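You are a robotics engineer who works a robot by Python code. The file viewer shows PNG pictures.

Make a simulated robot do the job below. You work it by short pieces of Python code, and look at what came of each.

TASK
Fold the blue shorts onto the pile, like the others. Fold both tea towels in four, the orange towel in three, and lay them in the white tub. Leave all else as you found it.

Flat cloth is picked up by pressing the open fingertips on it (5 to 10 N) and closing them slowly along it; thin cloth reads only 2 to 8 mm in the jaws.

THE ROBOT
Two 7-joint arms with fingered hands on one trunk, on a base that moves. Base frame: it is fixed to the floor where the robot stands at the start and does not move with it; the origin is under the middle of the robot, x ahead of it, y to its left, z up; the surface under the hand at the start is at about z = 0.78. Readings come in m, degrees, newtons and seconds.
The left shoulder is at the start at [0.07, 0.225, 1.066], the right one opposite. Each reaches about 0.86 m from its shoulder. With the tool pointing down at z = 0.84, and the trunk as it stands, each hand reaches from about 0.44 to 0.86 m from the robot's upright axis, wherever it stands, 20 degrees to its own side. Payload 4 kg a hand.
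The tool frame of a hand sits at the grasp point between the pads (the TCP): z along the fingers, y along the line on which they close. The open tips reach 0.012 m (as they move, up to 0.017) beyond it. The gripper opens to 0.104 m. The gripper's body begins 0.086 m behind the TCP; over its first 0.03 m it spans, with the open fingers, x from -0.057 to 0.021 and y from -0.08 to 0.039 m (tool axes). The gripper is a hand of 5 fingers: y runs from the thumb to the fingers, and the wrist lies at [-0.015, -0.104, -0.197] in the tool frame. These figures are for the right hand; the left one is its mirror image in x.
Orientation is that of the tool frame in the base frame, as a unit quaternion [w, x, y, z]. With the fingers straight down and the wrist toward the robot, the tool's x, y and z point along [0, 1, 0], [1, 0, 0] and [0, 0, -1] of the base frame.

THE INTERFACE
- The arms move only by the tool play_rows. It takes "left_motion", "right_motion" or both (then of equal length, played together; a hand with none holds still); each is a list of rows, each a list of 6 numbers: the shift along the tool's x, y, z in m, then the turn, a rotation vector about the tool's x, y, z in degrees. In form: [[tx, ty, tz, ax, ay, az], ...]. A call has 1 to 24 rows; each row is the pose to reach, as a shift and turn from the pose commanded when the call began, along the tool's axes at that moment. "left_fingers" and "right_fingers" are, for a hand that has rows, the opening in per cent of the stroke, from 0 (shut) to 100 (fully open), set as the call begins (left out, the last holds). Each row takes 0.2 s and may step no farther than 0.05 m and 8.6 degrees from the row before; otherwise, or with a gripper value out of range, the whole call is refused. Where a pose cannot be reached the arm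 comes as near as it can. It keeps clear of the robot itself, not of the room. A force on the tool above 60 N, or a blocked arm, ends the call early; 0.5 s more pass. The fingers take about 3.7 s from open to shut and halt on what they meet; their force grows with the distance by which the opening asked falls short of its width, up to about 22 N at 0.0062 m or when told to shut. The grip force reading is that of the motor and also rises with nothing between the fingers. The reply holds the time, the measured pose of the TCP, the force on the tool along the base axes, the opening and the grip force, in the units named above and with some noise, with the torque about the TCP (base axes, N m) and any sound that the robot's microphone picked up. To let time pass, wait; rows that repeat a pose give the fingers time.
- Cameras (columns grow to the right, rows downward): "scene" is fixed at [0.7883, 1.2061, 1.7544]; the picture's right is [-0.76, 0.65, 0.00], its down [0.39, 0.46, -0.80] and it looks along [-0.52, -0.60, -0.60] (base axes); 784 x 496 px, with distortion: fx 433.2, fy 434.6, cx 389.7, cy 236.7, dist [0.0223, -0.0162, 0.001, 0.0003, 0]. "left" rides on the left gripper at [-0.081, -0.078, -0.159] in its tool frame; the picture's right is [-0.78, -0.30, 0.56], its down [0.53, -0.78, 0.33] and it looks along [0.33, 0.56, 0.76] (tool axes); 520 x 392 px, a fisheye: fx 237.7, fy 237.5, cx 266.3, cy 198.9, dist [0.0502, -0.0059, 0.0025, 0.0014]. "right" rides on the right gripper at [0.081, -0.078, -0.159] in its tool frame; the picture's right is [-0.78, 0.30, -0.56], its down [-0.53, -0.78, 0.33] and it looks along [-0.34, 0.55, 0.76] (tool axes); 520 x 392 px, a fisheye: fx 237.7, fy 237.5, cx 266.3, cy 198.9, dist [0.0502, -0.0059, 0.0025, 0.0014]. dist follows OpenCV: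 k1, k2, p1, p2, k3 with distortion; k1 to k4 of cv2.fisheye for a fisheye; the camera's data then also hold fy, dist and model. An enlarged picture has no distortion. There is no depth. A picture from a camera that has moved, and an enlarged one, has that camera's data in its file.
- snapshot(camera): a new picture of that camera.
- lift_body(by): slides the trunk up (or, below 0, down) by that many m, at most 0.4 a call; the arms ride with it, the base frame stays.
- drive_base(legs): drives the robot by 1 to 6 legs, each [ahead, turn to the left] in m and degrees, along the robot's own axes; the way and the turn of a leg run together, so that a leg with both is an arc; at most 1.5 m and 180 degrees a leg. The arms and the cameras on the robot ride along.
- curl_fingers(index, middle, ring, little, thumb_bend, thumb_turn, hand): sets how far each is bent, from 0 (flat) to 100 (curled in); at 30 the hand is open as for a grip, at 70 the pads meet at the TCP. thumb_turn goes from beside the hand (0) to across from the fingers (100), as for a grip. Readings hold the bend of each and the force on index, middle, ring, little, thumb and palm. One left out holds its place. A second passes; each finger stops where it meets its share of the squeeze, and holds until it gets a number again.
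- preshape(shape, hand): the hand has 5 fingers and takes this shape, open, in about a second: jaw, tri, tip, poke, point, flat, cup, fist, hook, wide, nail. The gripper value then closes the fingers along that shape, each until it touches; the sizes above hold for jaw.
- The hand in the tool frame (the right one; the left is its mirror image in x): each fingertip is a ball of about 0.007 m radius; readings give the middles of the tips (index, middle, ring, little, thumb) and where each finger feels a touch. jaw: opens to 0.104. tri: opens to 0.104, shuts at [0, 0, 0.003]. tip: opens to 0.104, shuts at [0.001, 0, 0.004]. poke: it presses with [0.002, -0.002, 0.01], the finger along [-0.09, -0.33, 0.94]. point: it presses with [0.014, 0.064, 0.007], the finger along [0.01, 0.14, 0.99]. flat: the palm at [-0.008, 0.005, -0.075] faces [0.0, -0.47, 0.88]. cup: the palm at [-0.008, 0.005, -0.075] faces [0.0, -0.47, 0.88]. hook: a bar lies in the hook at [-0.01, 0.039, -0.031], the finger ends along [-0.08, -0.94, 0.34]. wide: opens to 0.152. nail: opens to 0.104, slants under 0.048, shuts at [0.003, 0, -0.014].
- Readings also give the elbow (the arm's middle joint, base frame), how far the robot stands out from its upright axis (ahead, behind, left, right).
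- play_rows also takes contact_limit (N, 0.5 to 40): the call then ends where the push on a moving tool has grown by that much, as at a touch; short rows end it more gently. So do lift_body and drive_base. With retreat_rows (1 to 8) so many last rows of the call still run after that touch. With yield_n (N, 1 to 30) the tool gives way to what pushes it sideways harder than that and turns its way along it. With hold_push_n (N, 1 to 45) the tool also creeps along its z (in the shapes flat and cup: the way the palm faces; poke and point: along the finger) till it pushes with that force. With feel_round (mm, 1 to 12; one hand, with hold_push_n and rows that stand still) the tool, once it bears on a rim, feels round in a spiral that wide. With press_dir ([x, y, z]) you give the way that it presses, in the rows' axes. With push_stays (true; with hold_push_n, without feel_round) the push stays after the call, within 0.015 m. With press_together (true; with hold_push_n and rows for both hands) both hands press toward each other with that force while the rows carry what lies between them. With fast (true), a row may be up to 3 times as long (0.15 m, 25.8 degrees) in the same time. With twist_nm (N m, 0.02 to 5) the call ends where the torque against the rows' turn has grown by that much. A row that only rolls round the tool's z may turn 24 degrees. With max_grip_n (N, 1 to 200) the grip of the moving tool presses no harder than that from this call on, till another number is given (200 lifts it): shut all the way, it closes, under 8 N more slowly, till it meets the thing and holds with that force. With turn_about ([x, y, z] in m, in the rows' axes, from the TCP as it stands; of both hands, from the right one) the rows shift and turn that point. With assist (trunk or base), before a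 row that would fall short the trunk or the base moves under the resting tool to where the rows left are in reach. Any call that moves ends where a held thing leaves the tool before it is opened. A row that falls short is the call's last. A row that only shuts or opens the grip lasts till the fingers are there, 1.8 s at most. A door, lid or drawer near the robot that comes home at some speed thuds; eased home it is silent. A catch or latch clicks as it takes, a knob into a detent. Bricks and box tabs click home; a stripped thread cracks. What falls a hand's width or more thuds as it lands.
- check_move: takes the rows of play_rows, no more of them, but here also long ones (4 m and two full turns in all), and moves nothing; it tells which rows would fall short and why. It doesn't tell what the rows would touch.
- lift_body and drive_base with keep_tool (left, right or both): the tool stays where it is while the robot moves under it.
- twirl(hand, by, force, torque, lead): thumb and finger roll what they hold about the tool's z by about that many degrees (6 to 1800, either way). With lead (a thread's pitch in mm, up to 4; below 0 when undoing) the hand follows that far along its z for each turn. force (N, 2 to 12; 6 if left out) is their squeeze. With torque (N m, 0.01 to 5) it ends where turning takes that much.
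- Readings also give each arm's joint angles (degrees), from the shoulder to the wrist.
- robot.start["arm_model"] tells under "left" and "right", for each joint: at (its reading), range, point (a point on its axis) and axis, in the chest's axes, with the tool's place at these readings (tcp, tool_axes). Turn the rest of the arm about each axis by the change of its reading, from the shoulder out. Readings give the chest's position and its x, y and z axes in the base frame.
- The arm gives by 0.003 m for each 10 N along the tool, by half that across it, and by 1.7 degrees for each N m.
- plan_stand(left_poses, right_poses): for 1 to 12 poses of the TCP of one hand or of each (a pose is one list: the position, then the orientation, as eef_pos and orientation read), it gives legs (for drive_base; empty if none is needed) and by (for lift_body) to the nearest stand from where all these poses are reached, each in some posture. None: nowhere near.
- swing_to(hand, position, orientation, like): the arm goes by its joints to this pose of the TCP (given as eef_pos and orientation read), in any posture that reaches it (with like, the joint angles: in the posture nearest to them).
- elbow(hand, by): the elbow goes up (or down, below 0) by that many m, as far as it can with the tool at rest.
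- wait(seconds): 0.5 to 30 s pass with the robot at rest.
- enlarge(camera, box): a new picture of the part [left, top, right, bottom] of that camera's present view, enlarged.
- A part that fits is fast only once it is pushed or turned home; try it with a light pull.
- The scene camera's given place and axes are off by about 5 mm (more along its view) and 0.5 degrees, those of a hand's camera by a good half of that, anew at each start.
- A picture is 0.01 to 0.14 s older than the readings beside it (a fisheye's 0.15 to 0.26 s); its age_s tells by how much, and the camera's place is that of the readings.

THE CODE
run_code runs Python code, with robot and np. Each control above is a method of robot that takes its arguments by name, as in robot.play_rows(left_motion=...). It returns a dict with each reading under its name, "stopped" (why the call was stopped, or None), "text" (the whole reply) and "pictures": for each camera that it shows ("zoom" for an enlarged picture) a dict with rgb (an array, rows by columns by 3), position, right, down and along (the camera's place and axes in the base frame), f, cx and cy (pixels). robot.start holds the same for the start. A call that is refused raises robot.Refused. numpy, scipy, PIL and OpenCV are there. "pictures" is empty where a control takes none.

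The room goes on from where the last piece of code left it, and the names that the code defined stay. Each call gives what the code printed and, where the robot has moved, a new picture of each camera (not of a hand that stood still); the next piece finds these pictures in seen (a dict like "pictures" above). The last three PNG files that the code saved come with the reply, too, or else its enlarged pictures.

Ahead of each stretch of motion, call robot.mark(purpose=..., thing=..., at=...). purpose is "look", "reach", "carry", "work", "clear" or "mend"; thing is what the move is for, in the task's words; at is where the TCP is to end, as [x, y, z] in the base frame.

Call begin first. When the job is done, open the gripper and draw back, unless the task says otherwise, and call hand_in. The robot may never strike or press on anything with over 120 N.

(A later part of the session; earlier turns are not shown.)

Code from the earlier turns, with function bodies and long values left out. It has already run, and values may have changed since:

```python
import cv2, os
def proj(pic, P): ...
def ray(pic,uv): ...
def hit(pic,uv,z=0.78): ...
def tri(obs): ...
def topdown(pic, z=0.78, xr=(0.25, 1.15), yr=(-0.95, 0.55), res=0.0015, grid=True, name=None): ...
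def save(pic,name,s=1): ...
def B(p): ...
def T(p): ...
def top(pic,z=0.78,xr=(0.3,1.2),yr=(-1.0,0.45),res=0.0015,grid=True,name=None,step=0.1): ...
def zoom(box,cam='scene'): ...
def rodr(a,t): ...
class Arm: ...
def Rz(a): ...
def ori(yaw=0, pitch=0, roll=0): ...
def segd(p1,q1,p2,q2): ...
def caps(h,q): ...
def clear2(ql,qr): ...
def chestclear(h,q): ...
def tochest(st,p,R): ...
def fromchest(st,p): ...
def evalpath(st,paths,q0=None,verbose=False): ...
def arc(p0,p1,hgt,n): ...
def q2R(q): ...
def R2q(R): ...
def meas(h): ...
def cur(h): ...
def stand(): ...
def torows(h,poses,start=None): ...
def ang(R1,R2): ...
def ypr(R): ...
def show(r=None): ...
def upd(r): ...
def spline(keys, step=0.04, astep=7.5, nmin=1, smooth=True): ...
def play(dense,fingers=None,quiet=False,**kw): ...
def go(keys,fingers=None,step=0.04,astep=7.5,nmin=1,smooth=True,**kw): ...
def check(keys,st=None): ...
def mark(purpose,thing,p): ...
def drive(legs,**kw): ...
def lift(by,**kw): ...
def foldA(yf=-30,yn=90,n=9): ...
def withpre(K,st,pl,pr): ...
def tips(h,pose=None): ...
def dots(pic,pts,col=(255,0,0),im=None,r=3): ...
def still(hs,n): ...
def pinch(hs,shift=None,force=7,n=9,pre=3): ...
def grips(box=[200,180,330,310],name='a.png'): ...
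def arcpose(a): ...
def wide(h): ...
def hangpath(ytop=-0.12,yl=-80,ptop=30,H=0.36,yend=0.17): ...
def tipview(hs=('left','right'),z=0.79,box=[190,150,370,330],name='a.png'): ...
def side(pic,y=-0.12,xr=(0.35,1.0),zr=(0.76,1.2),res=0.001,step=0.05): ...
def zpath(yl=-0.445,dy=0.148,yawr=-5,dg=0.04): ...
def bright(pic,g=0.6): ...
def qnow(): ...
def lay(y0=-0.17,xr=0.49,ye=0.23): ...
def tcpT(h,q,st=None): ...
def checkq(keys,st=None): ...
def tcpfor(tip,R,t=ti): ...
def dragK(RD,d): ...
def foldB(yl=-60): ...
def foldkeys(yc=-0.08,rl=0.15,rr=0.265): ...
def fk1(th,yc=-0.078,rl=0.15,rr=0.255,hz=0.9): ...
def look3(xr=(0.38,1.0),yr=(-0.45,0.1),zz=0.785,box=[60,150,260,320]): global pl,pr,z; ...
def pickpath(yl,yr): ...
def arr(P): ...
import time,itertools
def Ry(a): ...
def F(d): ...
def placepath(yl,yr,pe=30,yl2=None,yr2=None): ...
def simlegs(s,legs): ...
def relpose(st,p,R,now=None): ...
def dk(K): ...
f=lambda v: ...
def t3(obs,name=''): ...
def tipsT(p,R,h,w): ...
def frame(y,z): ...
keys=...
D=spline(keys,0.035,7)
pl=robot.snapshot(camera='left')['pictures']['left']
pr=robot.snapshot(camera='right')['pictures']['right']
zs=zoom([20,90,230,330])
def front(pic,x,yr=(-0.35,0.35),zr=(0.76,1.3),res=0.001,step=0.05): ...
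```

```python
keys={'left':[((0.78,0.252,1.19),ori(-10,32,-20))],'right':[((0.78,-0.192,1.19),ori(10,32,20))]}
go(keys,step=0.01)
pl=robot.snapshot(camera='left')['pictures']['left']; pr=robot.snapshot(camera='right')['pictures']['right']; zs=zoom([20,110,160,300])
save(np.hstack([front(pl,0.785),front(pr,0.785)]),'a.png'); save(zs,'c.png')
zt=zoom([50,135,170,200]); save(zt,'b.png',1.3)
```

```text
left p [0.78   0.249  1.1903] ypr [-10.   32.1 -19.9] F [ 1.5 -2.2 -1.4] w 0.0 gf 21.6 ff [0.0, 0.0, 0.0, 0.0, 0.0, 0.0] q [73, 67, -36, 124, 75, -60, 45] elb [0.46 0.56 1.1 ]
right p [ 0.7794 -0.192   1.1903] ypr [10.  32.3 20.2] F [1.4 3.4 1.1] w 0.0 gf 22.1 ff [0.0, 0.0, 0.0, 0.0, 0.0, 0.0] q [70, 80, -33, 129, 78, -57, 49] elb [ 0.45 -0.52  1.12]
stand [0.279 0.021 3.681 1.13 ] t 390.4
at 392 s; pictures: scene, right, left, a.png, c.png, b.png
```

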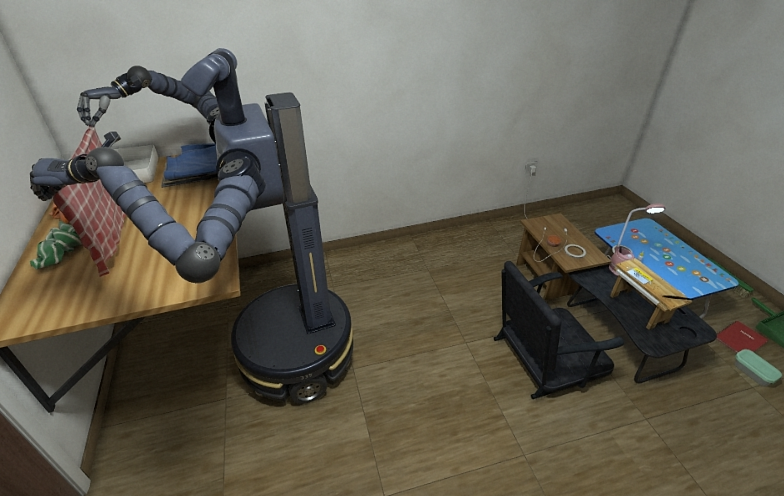

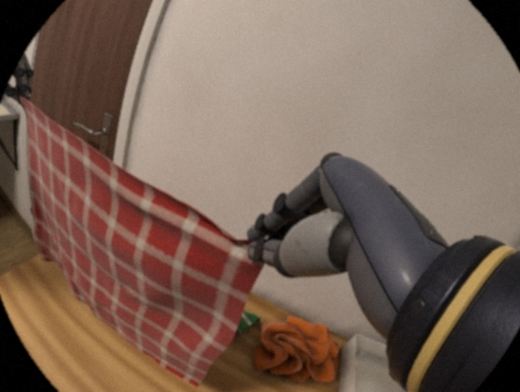

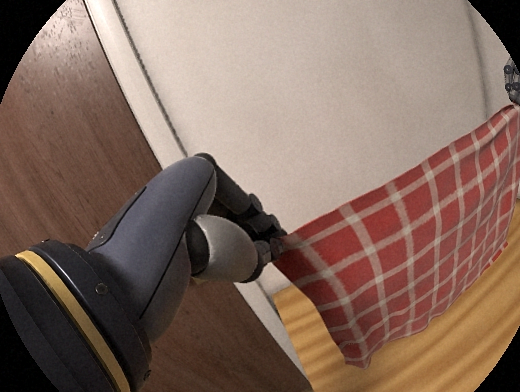

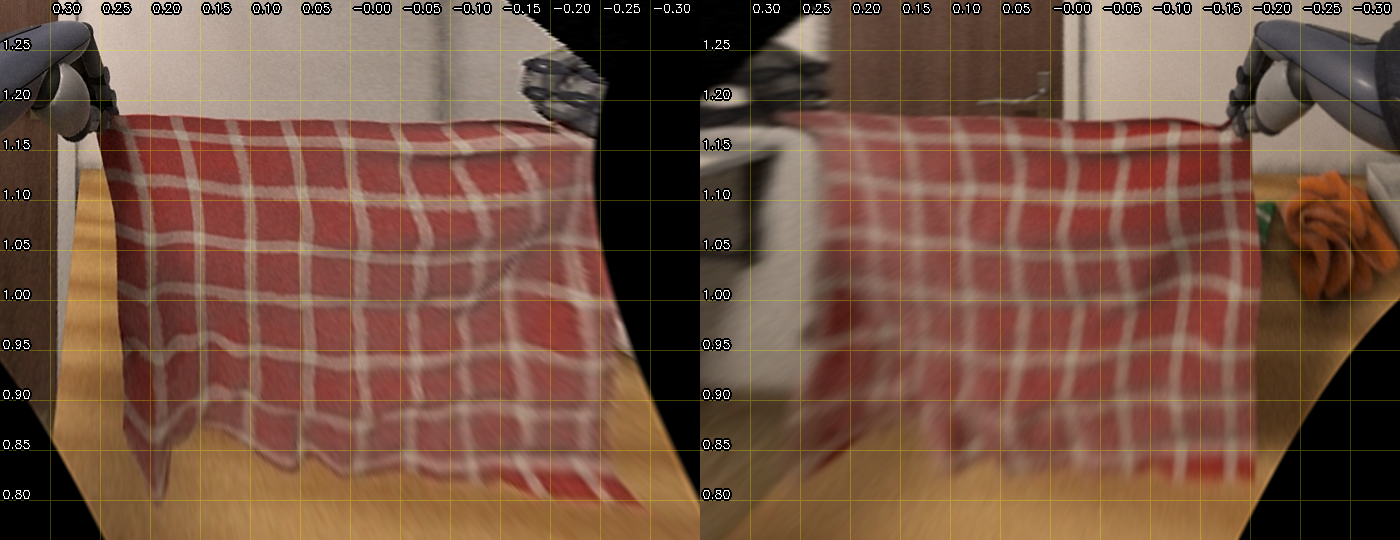

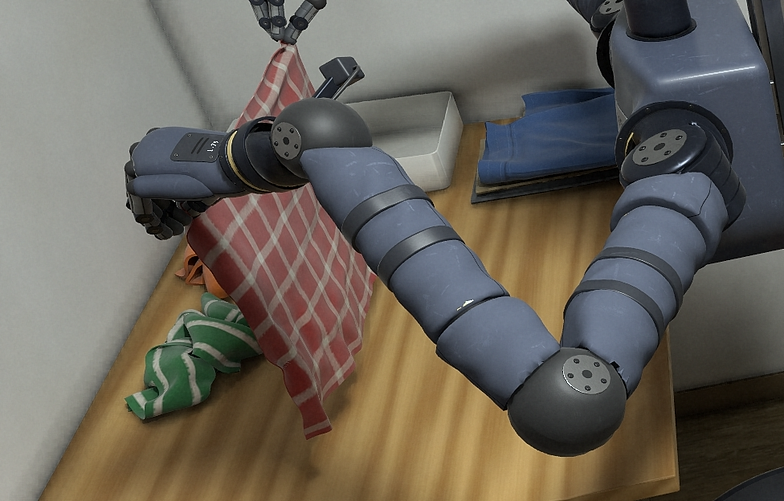

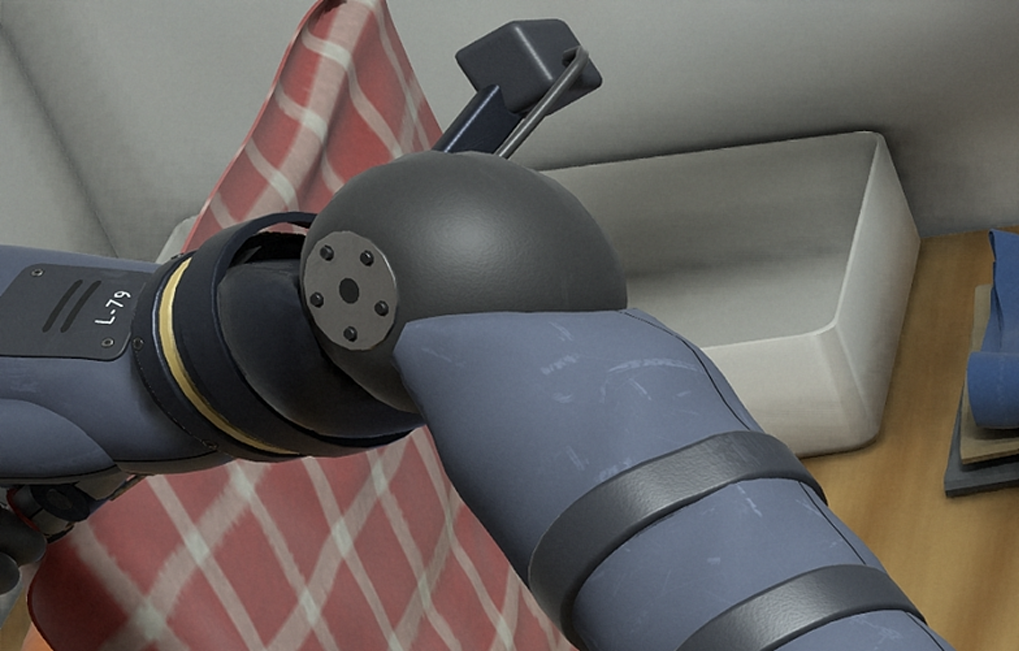

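```python
QN=qnow()
def zig(K,yc=-0.04,w=0.436):
    return {'left':[((x,yc+w/2,z),ori(-yw,p,-r)) for x,z,p,yw,r in K],'right':[((x,yc-w/2,z),ori(yw,p,r)) for x,z,p,yw,r in K]}
KZ=[(0.70,1.18,15,15,20),(0.655,1.155,8,15,20),(0.70,1.115,5,15,18),(0.885,0.94,5,12,15),(0.85,0.94,15,12,15),(0.78,0.905,25,12,15),(0.715,0.85,32,12,15),(0.685,0.81,35,12,12)]
print(checkq(zig(KZ))); print(F(evalpath(stand(),arr(zig(KZ)))))
# second pinch
def pick2(yl,yr,yc=-0.04,xf=0.84,xn=0.695,r=8):
    return {'left':[((xf,yc,z),ori(yl,0,-r)) for z in (0.9,0.795,0.93,1.06)],'right':[((xn,yc,z),ori(yr,0,r)) for z in (0.9,0.795,0.93,1.06)]}
for hd in (4,-15,-30,-42):
    for yl,yr in ((-110,-70),(-100,-65),(-90,90)):
        st=(0.279,0.021,hd,1.13); print(hd,yl,yr,F(evalpath(st,arr(pick2(yl,yr)))),checkq(arr(pick2(yl,yr)),st))
```

```text
(True, '')
{'err': 0.0002, 'arms': 0.346, 'chest': 0.074, 'margin': 8.0, 'elb_y': -0.53, 'elb_z': 0.95}
4 -110 -70 {'err': 0.0213, 'arms': 0.015, 'chest': 0.039, 'margin': 1.0, 'elb_y': -0.27, 'elb_z': 1.07} (False, 'right hand would fall short: row 1, 2, 3, 4 (row 1: joint 4 at its end (1 is at the shoulder); short by 0.235 m and 61.0 degrees; another p')
4 -100 -65 {'err': 0.0097, 'arms': 0.018, 'chest': 0.037, 'margin': 1.0, 'elb_y': -0.26, 'elb_z': 1.01} (False, 'right hand would fall short: row 1, 2, 3 (row 1: joint 4 at its end (1 is at the shoulder); short by 0.236 m and 59.0 degrees; another post')
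4 -90 90 {'err': 0.0002, 'arms': 0.044, 'chest': 0.046, 'margin': 22.0, 'elb_y': -0.41, 'elb_z': 0.97} (True, '')
-15 -110 -70 {'err': 0.0001, 'arms': 0.033, 'chest': 0.029, 'margin': 6.0, 'elb_y': -0.26, 'elb_z': 0.99} (True, '')
-15 -100 -65 {'err': 0.0001, 'arms': 0.026, 'chest': 0.033, 'margin': 7.0, 'elb_y': -0.27, 'elb_z': 0.98} (True, '')
-15 -90 90 {'err': 0.0001, 'arms': 0.044, 'chest': 0.082, 'margin': 27.0, 'elb_y': -0.38, 'elb_z': 0.97} (True, '')
-30 -110 -70 {'err': 0.0001, 'arms': 0.033, 'chest': 0.003, 'margin': 4.0, 'elb_y': -0.25, 'elb_z': 0.99} (True, '')
-30 -100 -65 {'err': 0.0001, 'arms': 0.026, 'chest': 0.008, 'margin': 6.0, 'elb_y': -0.26, 'elb_z': 0.99} (True, '')
-30 -90 90 {'err': 0.0002, 'arms': 0.044, 'chest': 0.041, 'margin': 20.0, 'elb_y': -0.35, 'elb_z': 0.98} (True, '')
-42 -110 -70 {'err': 0.0305, 'arms': 0.054, 'chest': 0.014, 'margin': 1.0, 'elb_y': -0.28, 'elb_z': 1.06} (False, "right hand would fall short: row 1, 2, 3, 4 (row 1: the arm would meet the robot's body; short by 0.048 m and 4.0 degrees; no clear posture")
-42 -100 -65 {'err': 0.0237, 'arms': 0.04, 'chest': 0.013, 'margin': 1.0, 'elb_y': -0.28, 'elb_z': 1.06} (False, "right hand would fall short: row 1, 2, 3, 4 (row 1: the arm would meet the robot's body; short by 0.042 m and 3.0 degrees; no clear posture")
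-42 -90 90 {'err': 0.0001, 'arms': 0.044, 'chest': 0.009, 'margin': 4.0, 'elb_y': -0.31, 'elb_z': 0.99} (True, '')
at 392 s; pictures: scene
```

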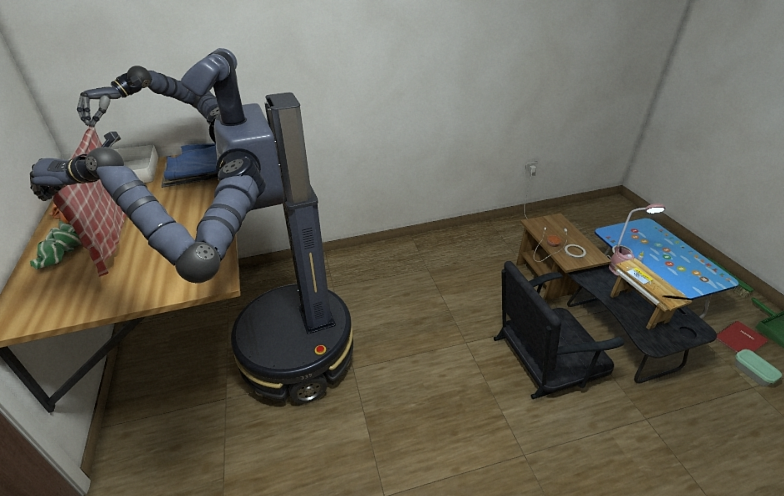

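```python
def tubpath(yl=-45,yr=-10,rl=-12,yc=-0.622,w=0.145):
    K=[(0.97,1.12,10),(1.0,1.03,15),(0.90,0.95,22),(0.80,0.885,28),(0.765,0.87,28),(0.74,0.93,28)]
    return {'left':[((x,yc+w/2,z),ori(yl,p,rl)) for x,z,p in K],'right':[((x,yc-w/2,z),ori(yr,p,0)) for x,z,p in K]}
for x,y,hd,zc in itertools.product((0.36,0.40,0.44,0.48),(-0.08,-0.13,-0.18,-0.23),(-28,-36,-44,-52),(1.13,)):
    st=(x,y,hd,zc)
    b=evalpath(st,arr(tubpath()))
    if b['err']<0.003 and b['elb_y']>-0.70 and b['chest']>-0.005:
        print(st,F(b),'bearing %.0f dist %.2f'%(np.degrees(np.arctan2(y-0.021,x-0.279)),np.hypot(y-0.021,x-0.279)))
```

```text
(0.36, -0.13, -28, 1.13) {'err': 0.0002, 'arms': 0.037, 'chest': 0.035, 'margin': 19.0, 'elb_y': -0.67, 'elb_z': 0.93} bearing -62 dist 0.17
(0.4, -0.08, -28, 1.13) {'err': 0.0002, 'arms': 0.037, 'chest': 0.017, 'margin': 9.0, 'elb_y': -0.62, 'elb_z': 0.95} bearing -40 dist 0.16
(0.4, -0.13, -28, 1.13) {'err': 0.0001, 'arms': 0.037, 'chest': 0.027, 'margin': 20.0, 'elb_y': -0.67, 'elb_z': 0.93} bearing -51 dist 0.19
(0.4, -0.13, -36, 1.13) {'err': 0.0002, 'arms': 0.037, 'chest': 0.042, 'margin': 27.0, 'elb_y': -0.65, 'elb_z': 0.92} bearing -51 dist 0.19
(0.4, -0.18, -44, 1.13) {'err': 0.0002, 'arms': 0.037, 'chest': 0.042, 'margin': 17.0, 'elb_y': -0.69, 'elb_z': 0.91} bearing -59 dist 0.23
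(0.44, -0.08, -28, 1.13) {'err': 0.0002, 'arms': 0.037, 'chest': 0.008, 'margin': 10.0, 'elb_y': -0.62, 'elb_z': 0.94} bearing -32 dist 0.19
(0.44, -0.08, -36, 1.13) {'err': 0.0001, 'arms': 0.037, 'chest': 0.023, 'margin': 17.0, 'elb_y': -0.6, 'elb_z': 0.93} bearing -32 dist 0.19
(0.44, -0.13, -28, 1.13) {'err': 0.0002, 'arms': 0.037, 'chest': 0.017, 'margin': 16.0, 'elb_y': -0.68, 'elb_z': 0.93} bearing -43 dist 0.22
(0.44, -0.13, -36, 1.13) {'err': 0.0002, 'arms': 0.037, 'chest': 0.031, 'margin': 23.0, 'elb_y': -0.66, 'elb_z': 0.92} bearing -43 dist 0.22
(0.44, -0.13, -44, 1.13) {'err': 0.0002, 'arms': 0.037, 'chest': 0.046, 'margin': 22.0, 'elb_y': -0.63, 'elb_z': 0.91} bearing -43 dist 0.22
(0.44, -0.18, -44, 1.13) {'err': 0.0002, 'arms': 0.037, 'chest': 0.054, 'margin': 18.0, 'elb_y': -0.69, 'elb_z': 0.9} bearing -51 dist 0.26
(0.44, -0.18, -52, 1.13) {'err': 0.0002, 'arms': 0.037, 'chest': 0.033, 'margin': 12.0, 'elb_y': -0.67, 'elb_z': 0.89} bearing -51 dist 0.26
(0.48, -0.08, -28, 1.13) {'err': 0.0002, 'arms': 0.037, 'chest': -0.001, 'margin': 6.0, 'elb_y': -0.63, 'elb_z': 0.94} bearing -27 dist 0.22
(0.48, -0.08, -36, 1.13) {'err': 0.0002, 'arms': 0.037, 'chest': 0.012, 'margin': 13.0, 'elb_y': -0.61, 'elb_z': 0.93} bearing -27 dist 0.22
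(0.48, -0.08, -44, 1.13) {'err': 0.0002, 'arms': 0.037, 'chest': 0.027, 'margin': 20.0, 'elb_y': -0.59, 'elb_z': 0.93} bearing -27 dist 0.22
(0.48, -0.13, -28, 1.13) {'err': 0.0002, 'arms': 0.037, 'chest': 0.005, 'margin': 12.0, 'elb_y': -0.68, 'elb_z': 0.93} bearing -37 dist 0.25
(0.48, -0.13, -36, 1.13) {'err': 0.0002, 'arms': 0.037, 'chest': 0.019, 'margin': 18.0, 'elb_y': -0.67, 'elb_z': 0.92} bearing -37 dist 0.25
(0.48, -0.13, -44, 1.13) {'err': 0.0002, 'arms': 0.037, 'chest': 0.033, 'margin': 17.0, 'elb_y': -0.65, 'elb_z': 0.91} bearing -37 dist 0.25
(0.48, -0.13, -52, 1.13) {'err': 0.0002, 'arms': 0.037, 'chest': 0.047, 'margin': 12.0, 'elb_y': -0.62, 'elb_z': 0.91} bearing -37 dist 0.25
(0.48, -0.18, -52, 1.13) {'err': 0.0002, 'arms': 0.037, 'chest': 0.046, 'margin': 9.0, 'elb_y': -0.68, 'elb_z': 0.87} bearing -45 dist 0.28
at 392 s; pictures: none, as the robot has not moved
```

```python
KZ1=[(0.70,1.18,18,14,20),(0.648,1.152,10,15,20),(0.70,1.118,6,15,18),(0.80,1.03,5,13,16),(0.885,0.95,5,12,15)]
keys=zig(KZ1); keys['left'][0]=((0.70,0.20,1.18),keys['left'][0][1]); keys['right'][0]=((0.70,-0.236,1.18),keys['right'][0][1])
D=spline(keys,0.02,5); print(len(D['left']),checkq(keys))
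mark('work','red tea towel',(0.685,0.18,0.81))
play(D)
def look4(xr=(0.55,1.0),yr=(-0.35,0.3),zz=0.783,box=[20,170,200,330],res=0.001):
    global zs,pl,pr
    zs=zoom(box); save(zs,'c.png',1.2)
    pl=robot.snapshot(camera='left')['pictures']['left']; pr=robot.snapshot(camera='right')['pictures']['right']
    save(np.hstack([top(pl,zz,xr,yr,res,step=0.05),top(pr,zz,xr,yr,res,step=0.05)]),'a.png')
look4()
```

```text
24 (True, '')
left p [0.8856 0.1764 0.9496] ypr [-11.9   4.9 -15.3] F [ 2.7 -2.5  0.2] w 0.0 gf 22.1 ff [0.0, 0.1, 0.1, 0.0, 0.0, 0.0] q [67, 41, -59, 99, 62, -65, 40] elb [0.56 0.47 1.04]
right p [ 0.8843 -0.2587  0.9492] ypr [11.9  5.1 15.2] F [0.6 1.8 1.4] w 0.0 gf 21.7 ff [0.0, 0.0, 0.0, 0.0, 0.0, 0.0] q [57, 67, -49, 100, 78, -58, 24] elb [ 0.51 -0.49  1.06]
stand [0.279 0.021 3.681 1.131] t 397.7
at 398 s; pictures: scene, right, left, c.png, a.png
```

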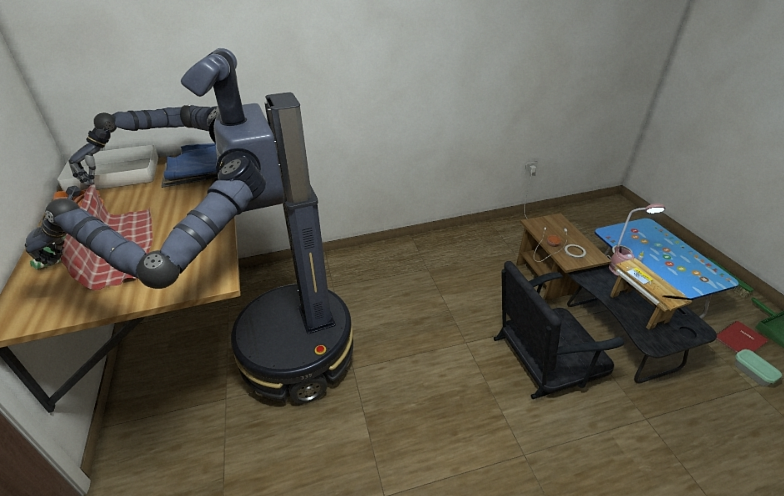

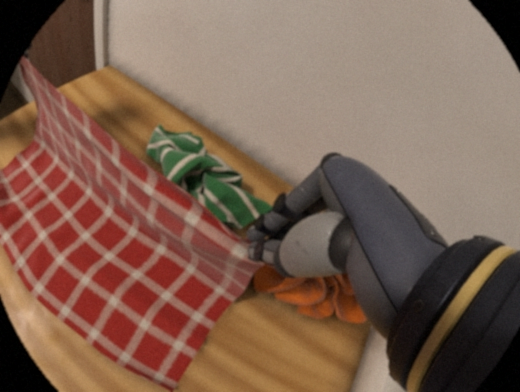

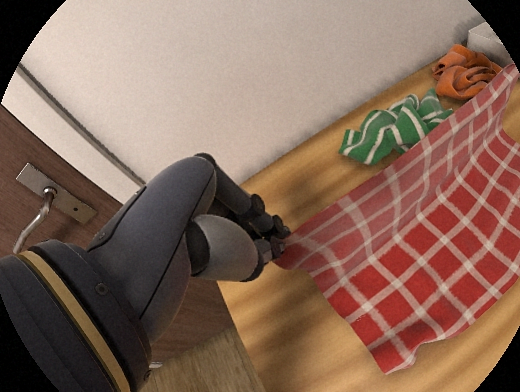

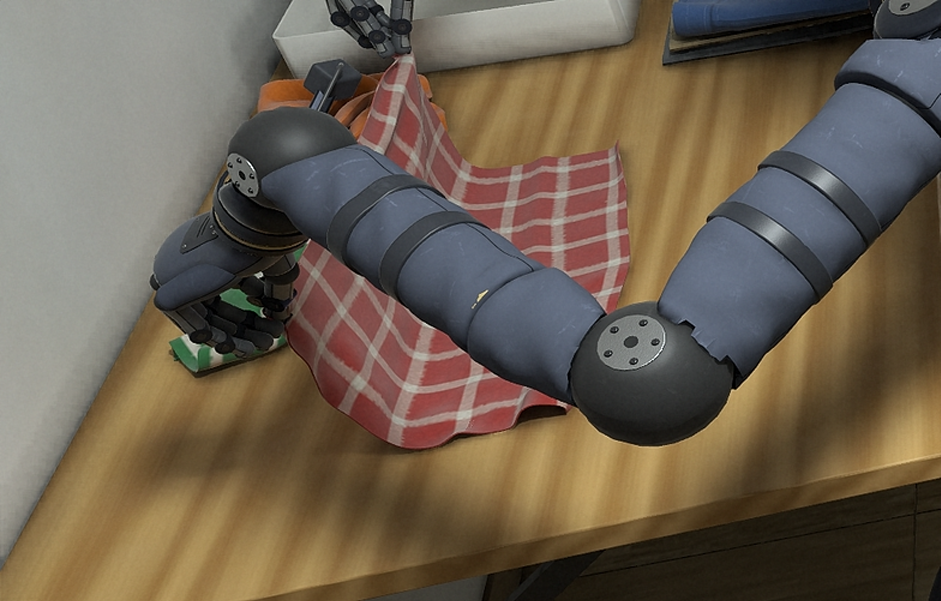

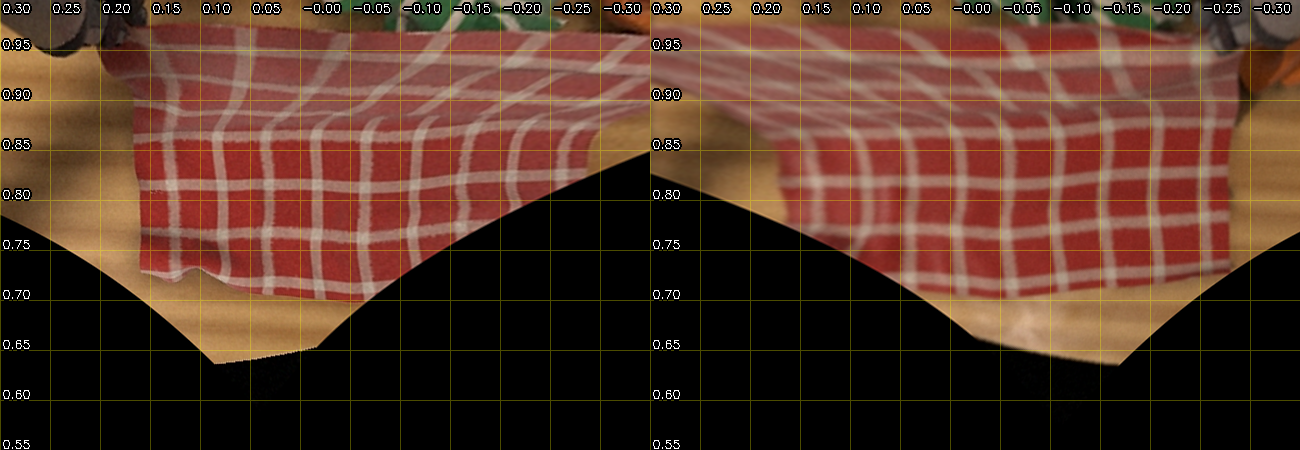

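```python
KZ2=[(0.835,0.932,14,12,15),(0.78,0.895,24,12,15),(0.742,0.848,32,12,14),(0.724,0.808,36,12,12)]
keys=zig(KZ2,yc=-0.052,w=0.434); keys['left'][0]=((0.835,0.172,0.932),keys['left'][0][1]); keys['right'][0]=((0.835,-0.263,0.932),keys['right'][0][1])
print(checkq(keys)); print(tipsT(*keys['left'][-1],'left',0.02).round(3))
go(keys,step=0.02,astep=5)
look4()
```

```text
(True, '')
[[0.738 0.155 0.816]
 [0.743 0.171 0.813]
 [0.747 0.187 0.814]
 [0.745 0.205 0.823]
 [0.711 0.167 0.795]]
left p [0.7236 0.1628 0.8081] ypr [-11.8  35.6 -12.2] F [2.7 1.2 0.6] w 0.0 gf 22.3 ff [0.1, 0.0, 0.0, 0.0, 0.0, 0.0] q [10, 54, -53, 130, -27, -38, 82] elb [0.37 0.51 0.93]
right p [ 0.7238 -0.2693  0.8083] ypr [12.  35.8 11.9] F [0.9 0.  1.2] w 0.0 gf 22.3 ff [0.1, 0.0, 0.1, 0.0, 0.1, 0.1] q [50, 91, -103, 124, -73, -36, 151] elb [ 0.39 -0.53  1.12]
stand [0.279 0.021 3.681 1.129] t 401.9
at 402 s; pictures: scene, right, left, c.png, a.png
```

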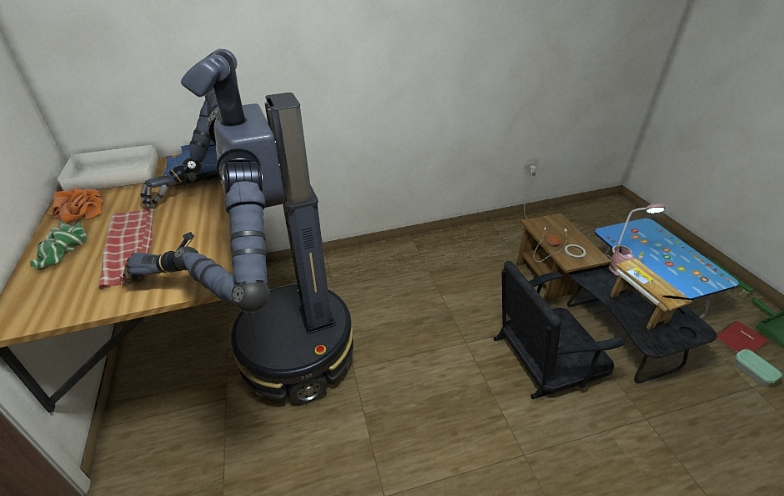

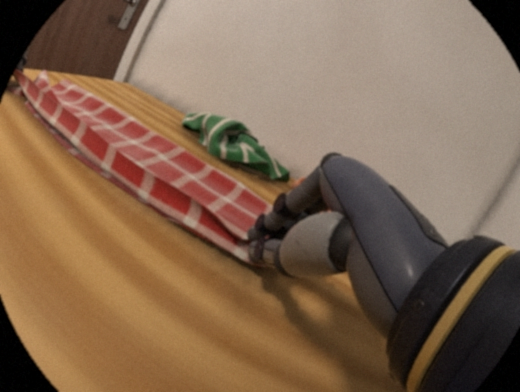

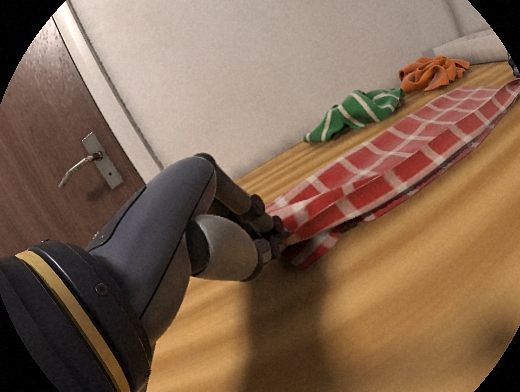

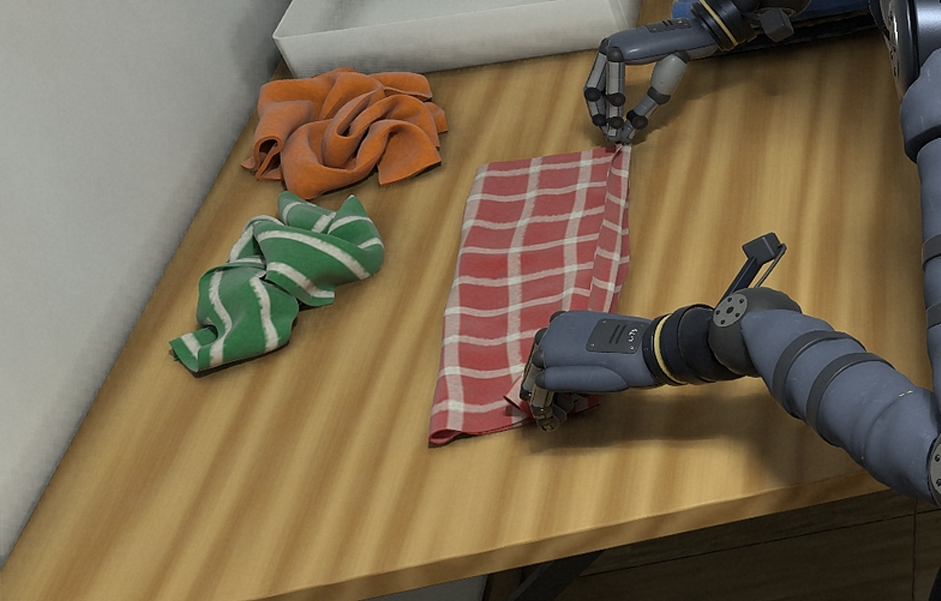

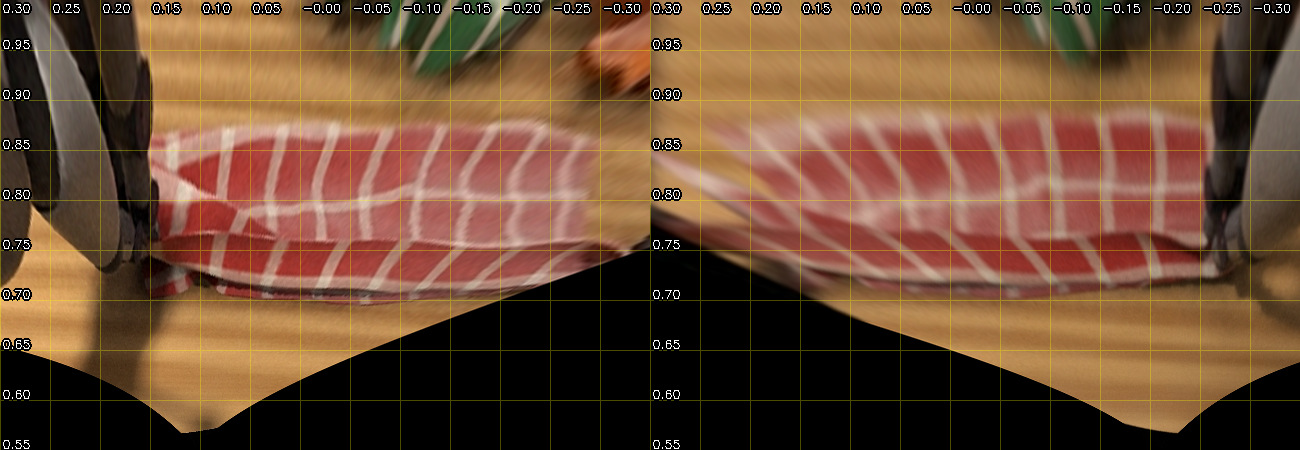

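```python
z1=zoom([90,200,165,295]); save(z1,'c.png',1.6)
save(np.hstack([zoom([250,150,400,300],'left')['rgb'],bright(zoom([130,160,280,310],'right'),1.3)]),'b.png',1.6)
save(top(z1,0.785,(0.62,0.95),(-0.33,0.22),0.0006,step=0.05),'a.png')
```

```text
at 402 s; pictures: c.png, b.png, a.png
```

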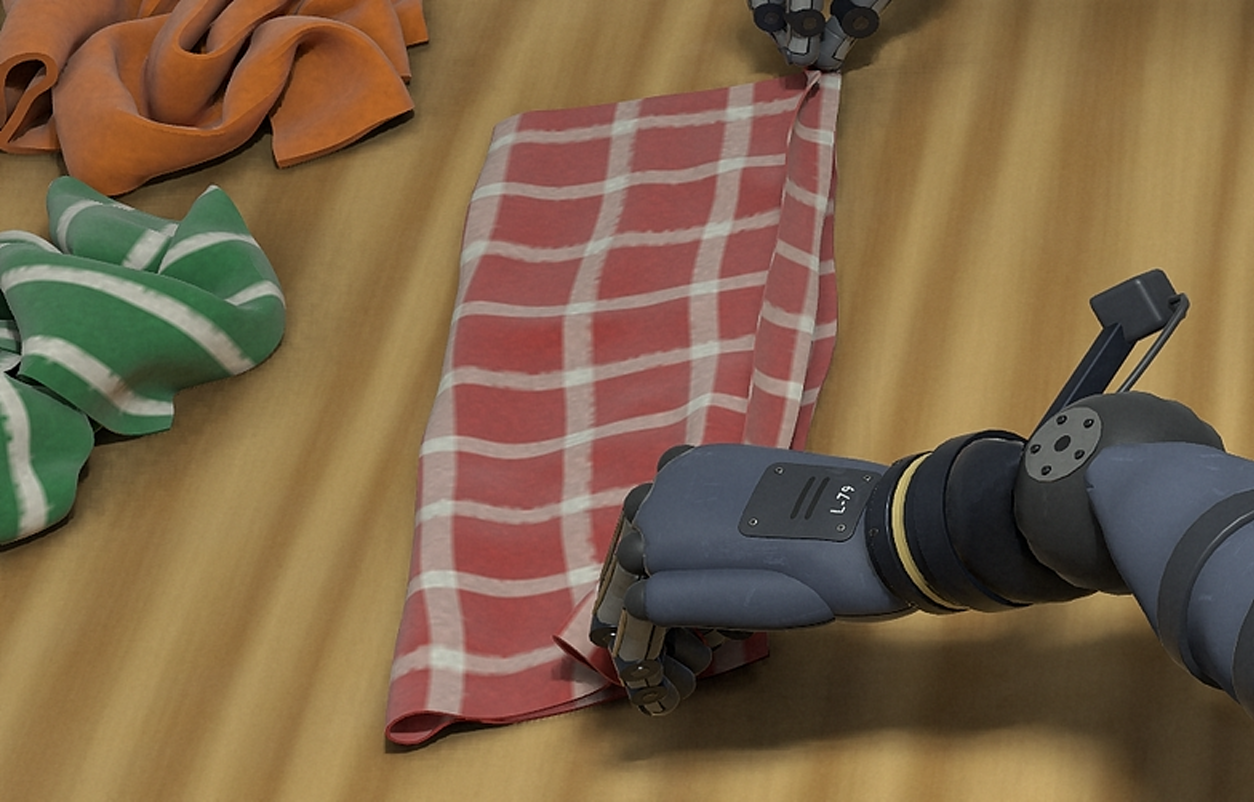

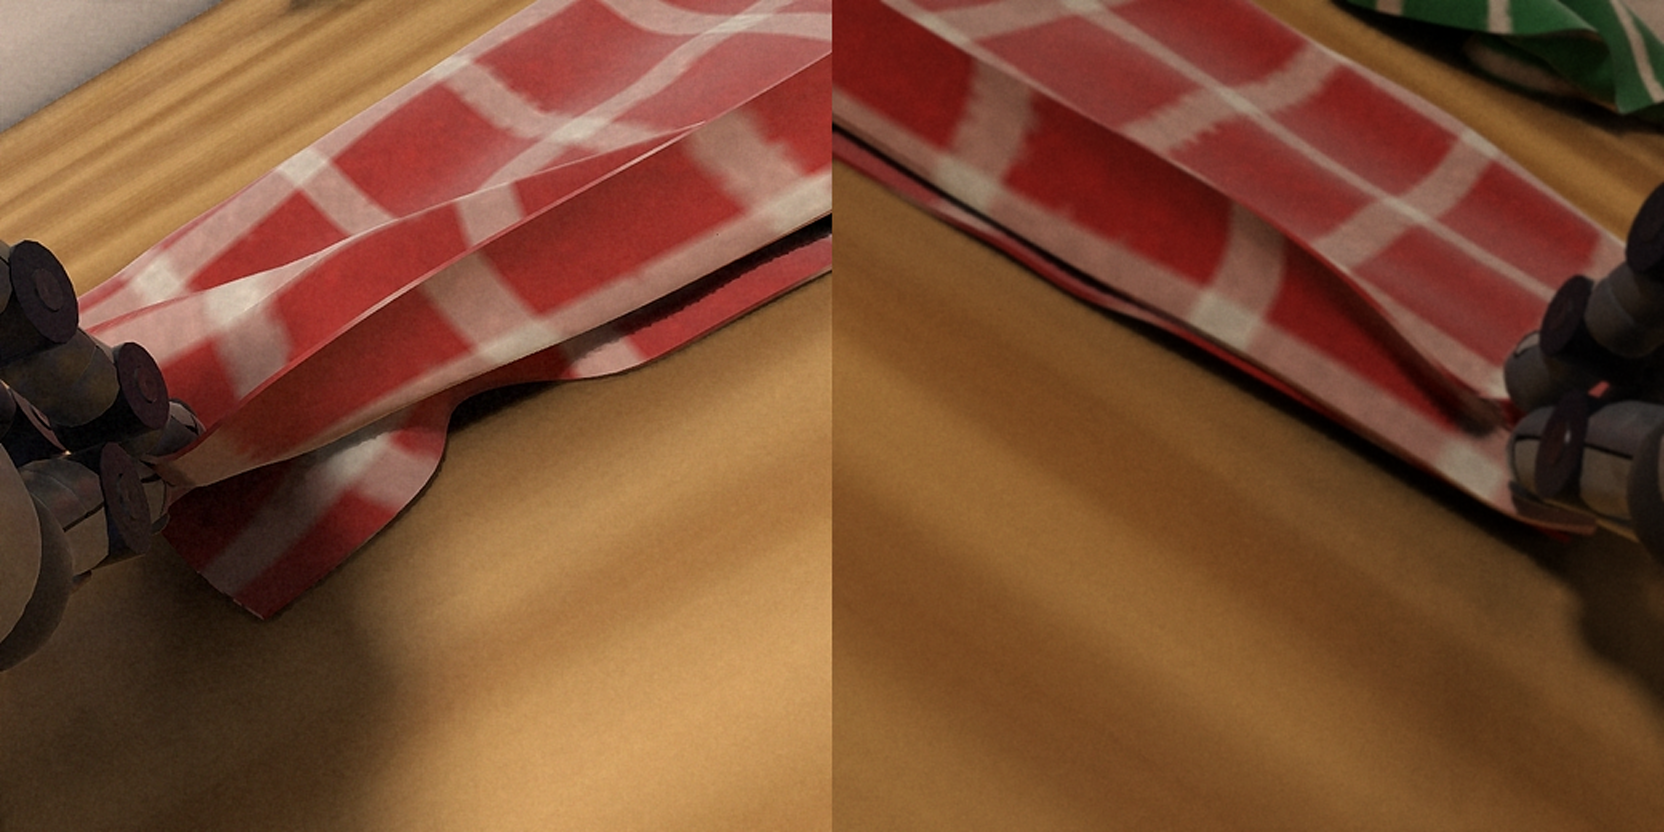

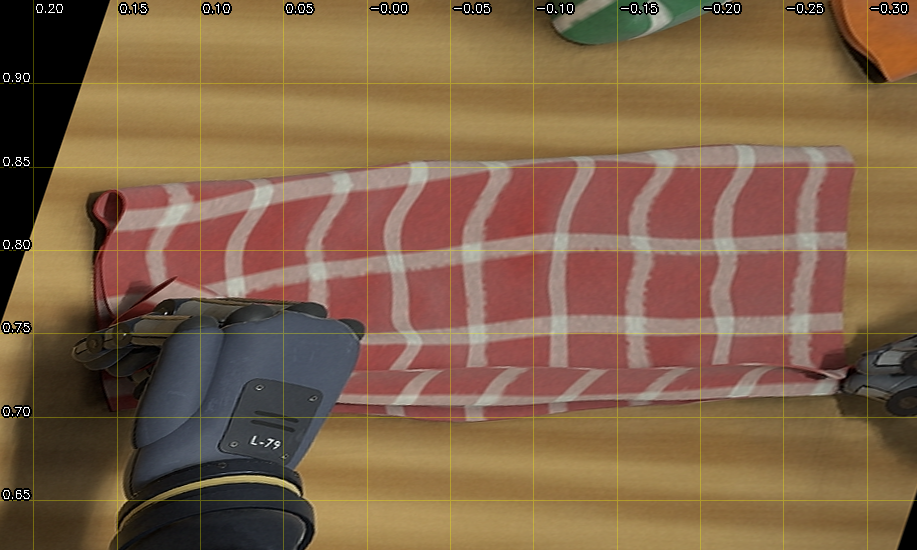

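```python
mark('mend','red tea towel',(0.717,0.163,0.808))
KZ3=[(0.745,0.87,28,12,14),(0.81,0.935,15,12,15),(0.875,0.945,6,12,15),(0.917,0.922,4,12,15)]
keys=zig(KZ3,yc=-0.052,w=0.434)
print(checkq(keys))
go(keys,step=0.025,astep=6)
look4()
```

```text
(True, '')
left p [0.9178 0.1639 0.9216] ypr [-12.    3.9 -15. ] F [ 1.1 -2.8  0.4] w 0.0 gf 22.2 ff [0.1, 0.0, 0.1, 0.0, 0.0, 0.1] q [66, 35, -60, 89, 60, -63, 36] elb [0.58 0.44 1.03]
right p [ 0.9169 -0.2694  0.922 ] ypr [12.1  4.1 15.2] F [-0.4  1.5  1.7] w 0.0 gf 21.6 ff [0.0, 0.0, 0.0, 0.0, 0.1, 0.0] q [46, 54, -29, 90, 70, -67, 14] elb [ 0.54 -0.45  1.  ]
stand [0.279 0.021 3.681 1.129] t 406.0
at 406 s; pictures: scene, right, left, c.png, a.png
```

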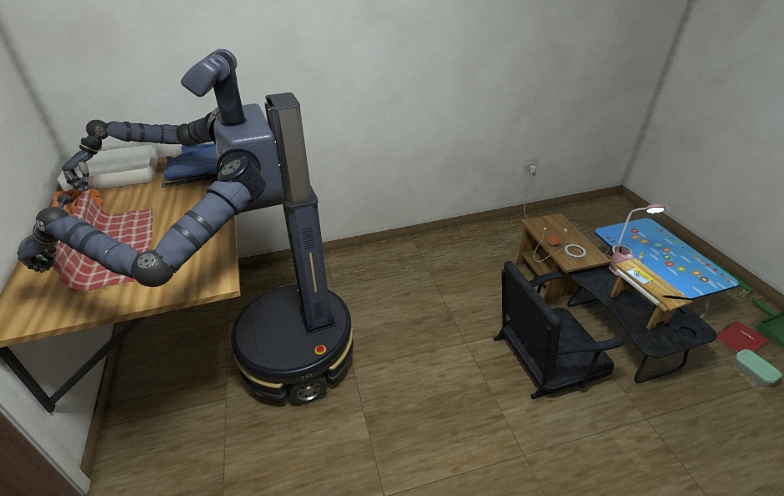

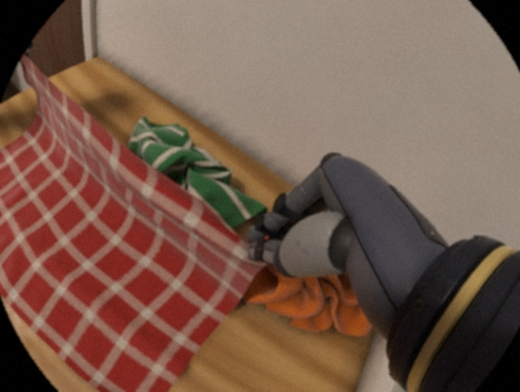

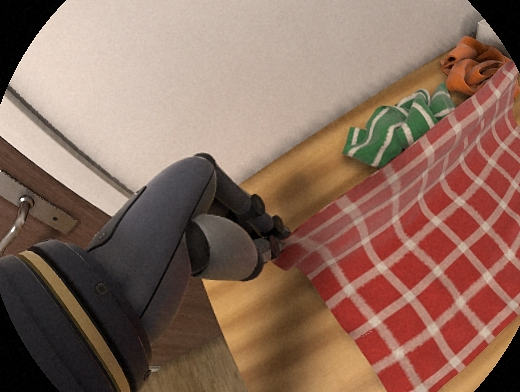

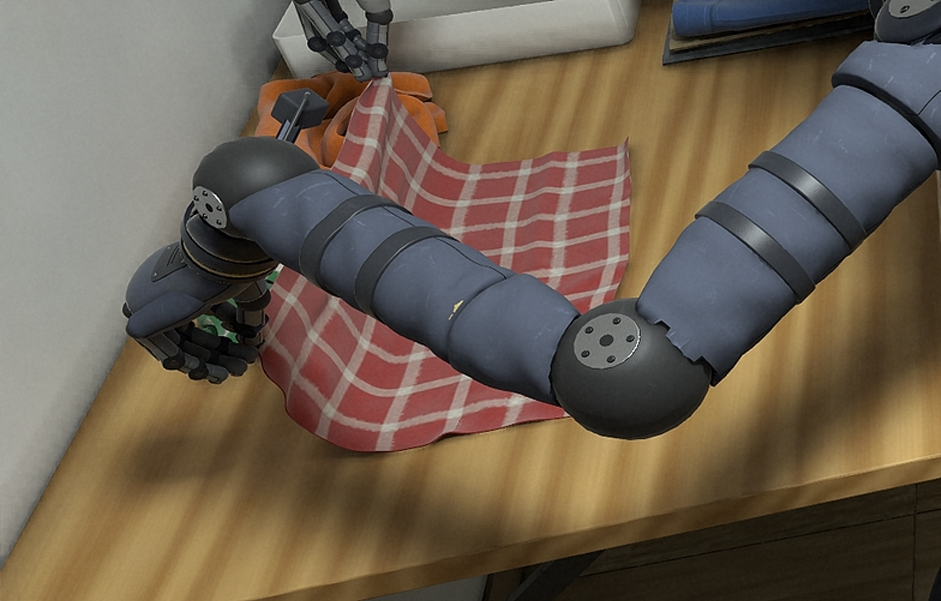

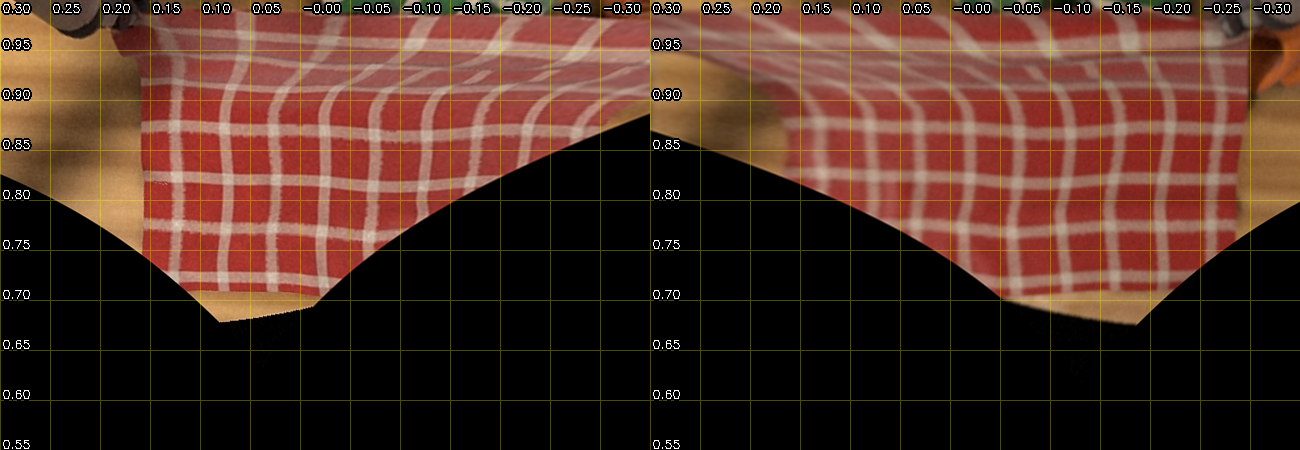

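```python
KZ2=[(0.872,0.912,12,12,15),(0.81,0.878,24,12,15),(0.755,0.838,34,12,14),(0.717,0.809,40,12,12)]
keys=zig(KZ2,yc=-0.062,w=0.432); keys['left'][0]=((0.872,0.16,0.912),keys['left'][0][1]); keys['right'][0]=((0.872,-0.272,0.912),keys['right'][0][1])
print(checkq(keys))
go(keys,step=0.02,astep=5)
z1=zoom([90,200,165,295]); save(z1,'c.png',1.4)
save(np.hstack([zoom([250,150,400,300],'left')['rgb'],bright(zoom([130,160,280,310],'right'),1.3)]),'b.png',1.4)
save(top(z1,0.785,(0.62,0.95),(-0.33,0.22),0.0006,step=0.05),'a.png')
```

```text
(True, '')
left p [0.7169 0.1526 0.809 ] ypr [-11.8  39.7 -12. ] F [2.7 0.1 0.6] w 0.0 gf 22.6 ff [0.0, 0.1, 0.0, 0.0, 0.1, 0.0] q [2, 50, -47, 129, -34, -34, 81] elb [0.34 0.49 0.91]
right p [ 0.7163 -0.2789  0.8097] ypr [12.1 40.  11.8] F [ 1.2 -0.3  0.4] w 0.0 gf 22.3 ff [0.0, 0.0, 0.1, 0.1, 0.1, 0.2] q [-46, 52, 14, 122, 27, 2, 28] elb [ 0.25 -0.47  0.98]
stand [0.279 0.021 3.681 1.13 ] t 409.0
at 409 s; pictures: scene, right, left, c.png, b.png, a.png
```

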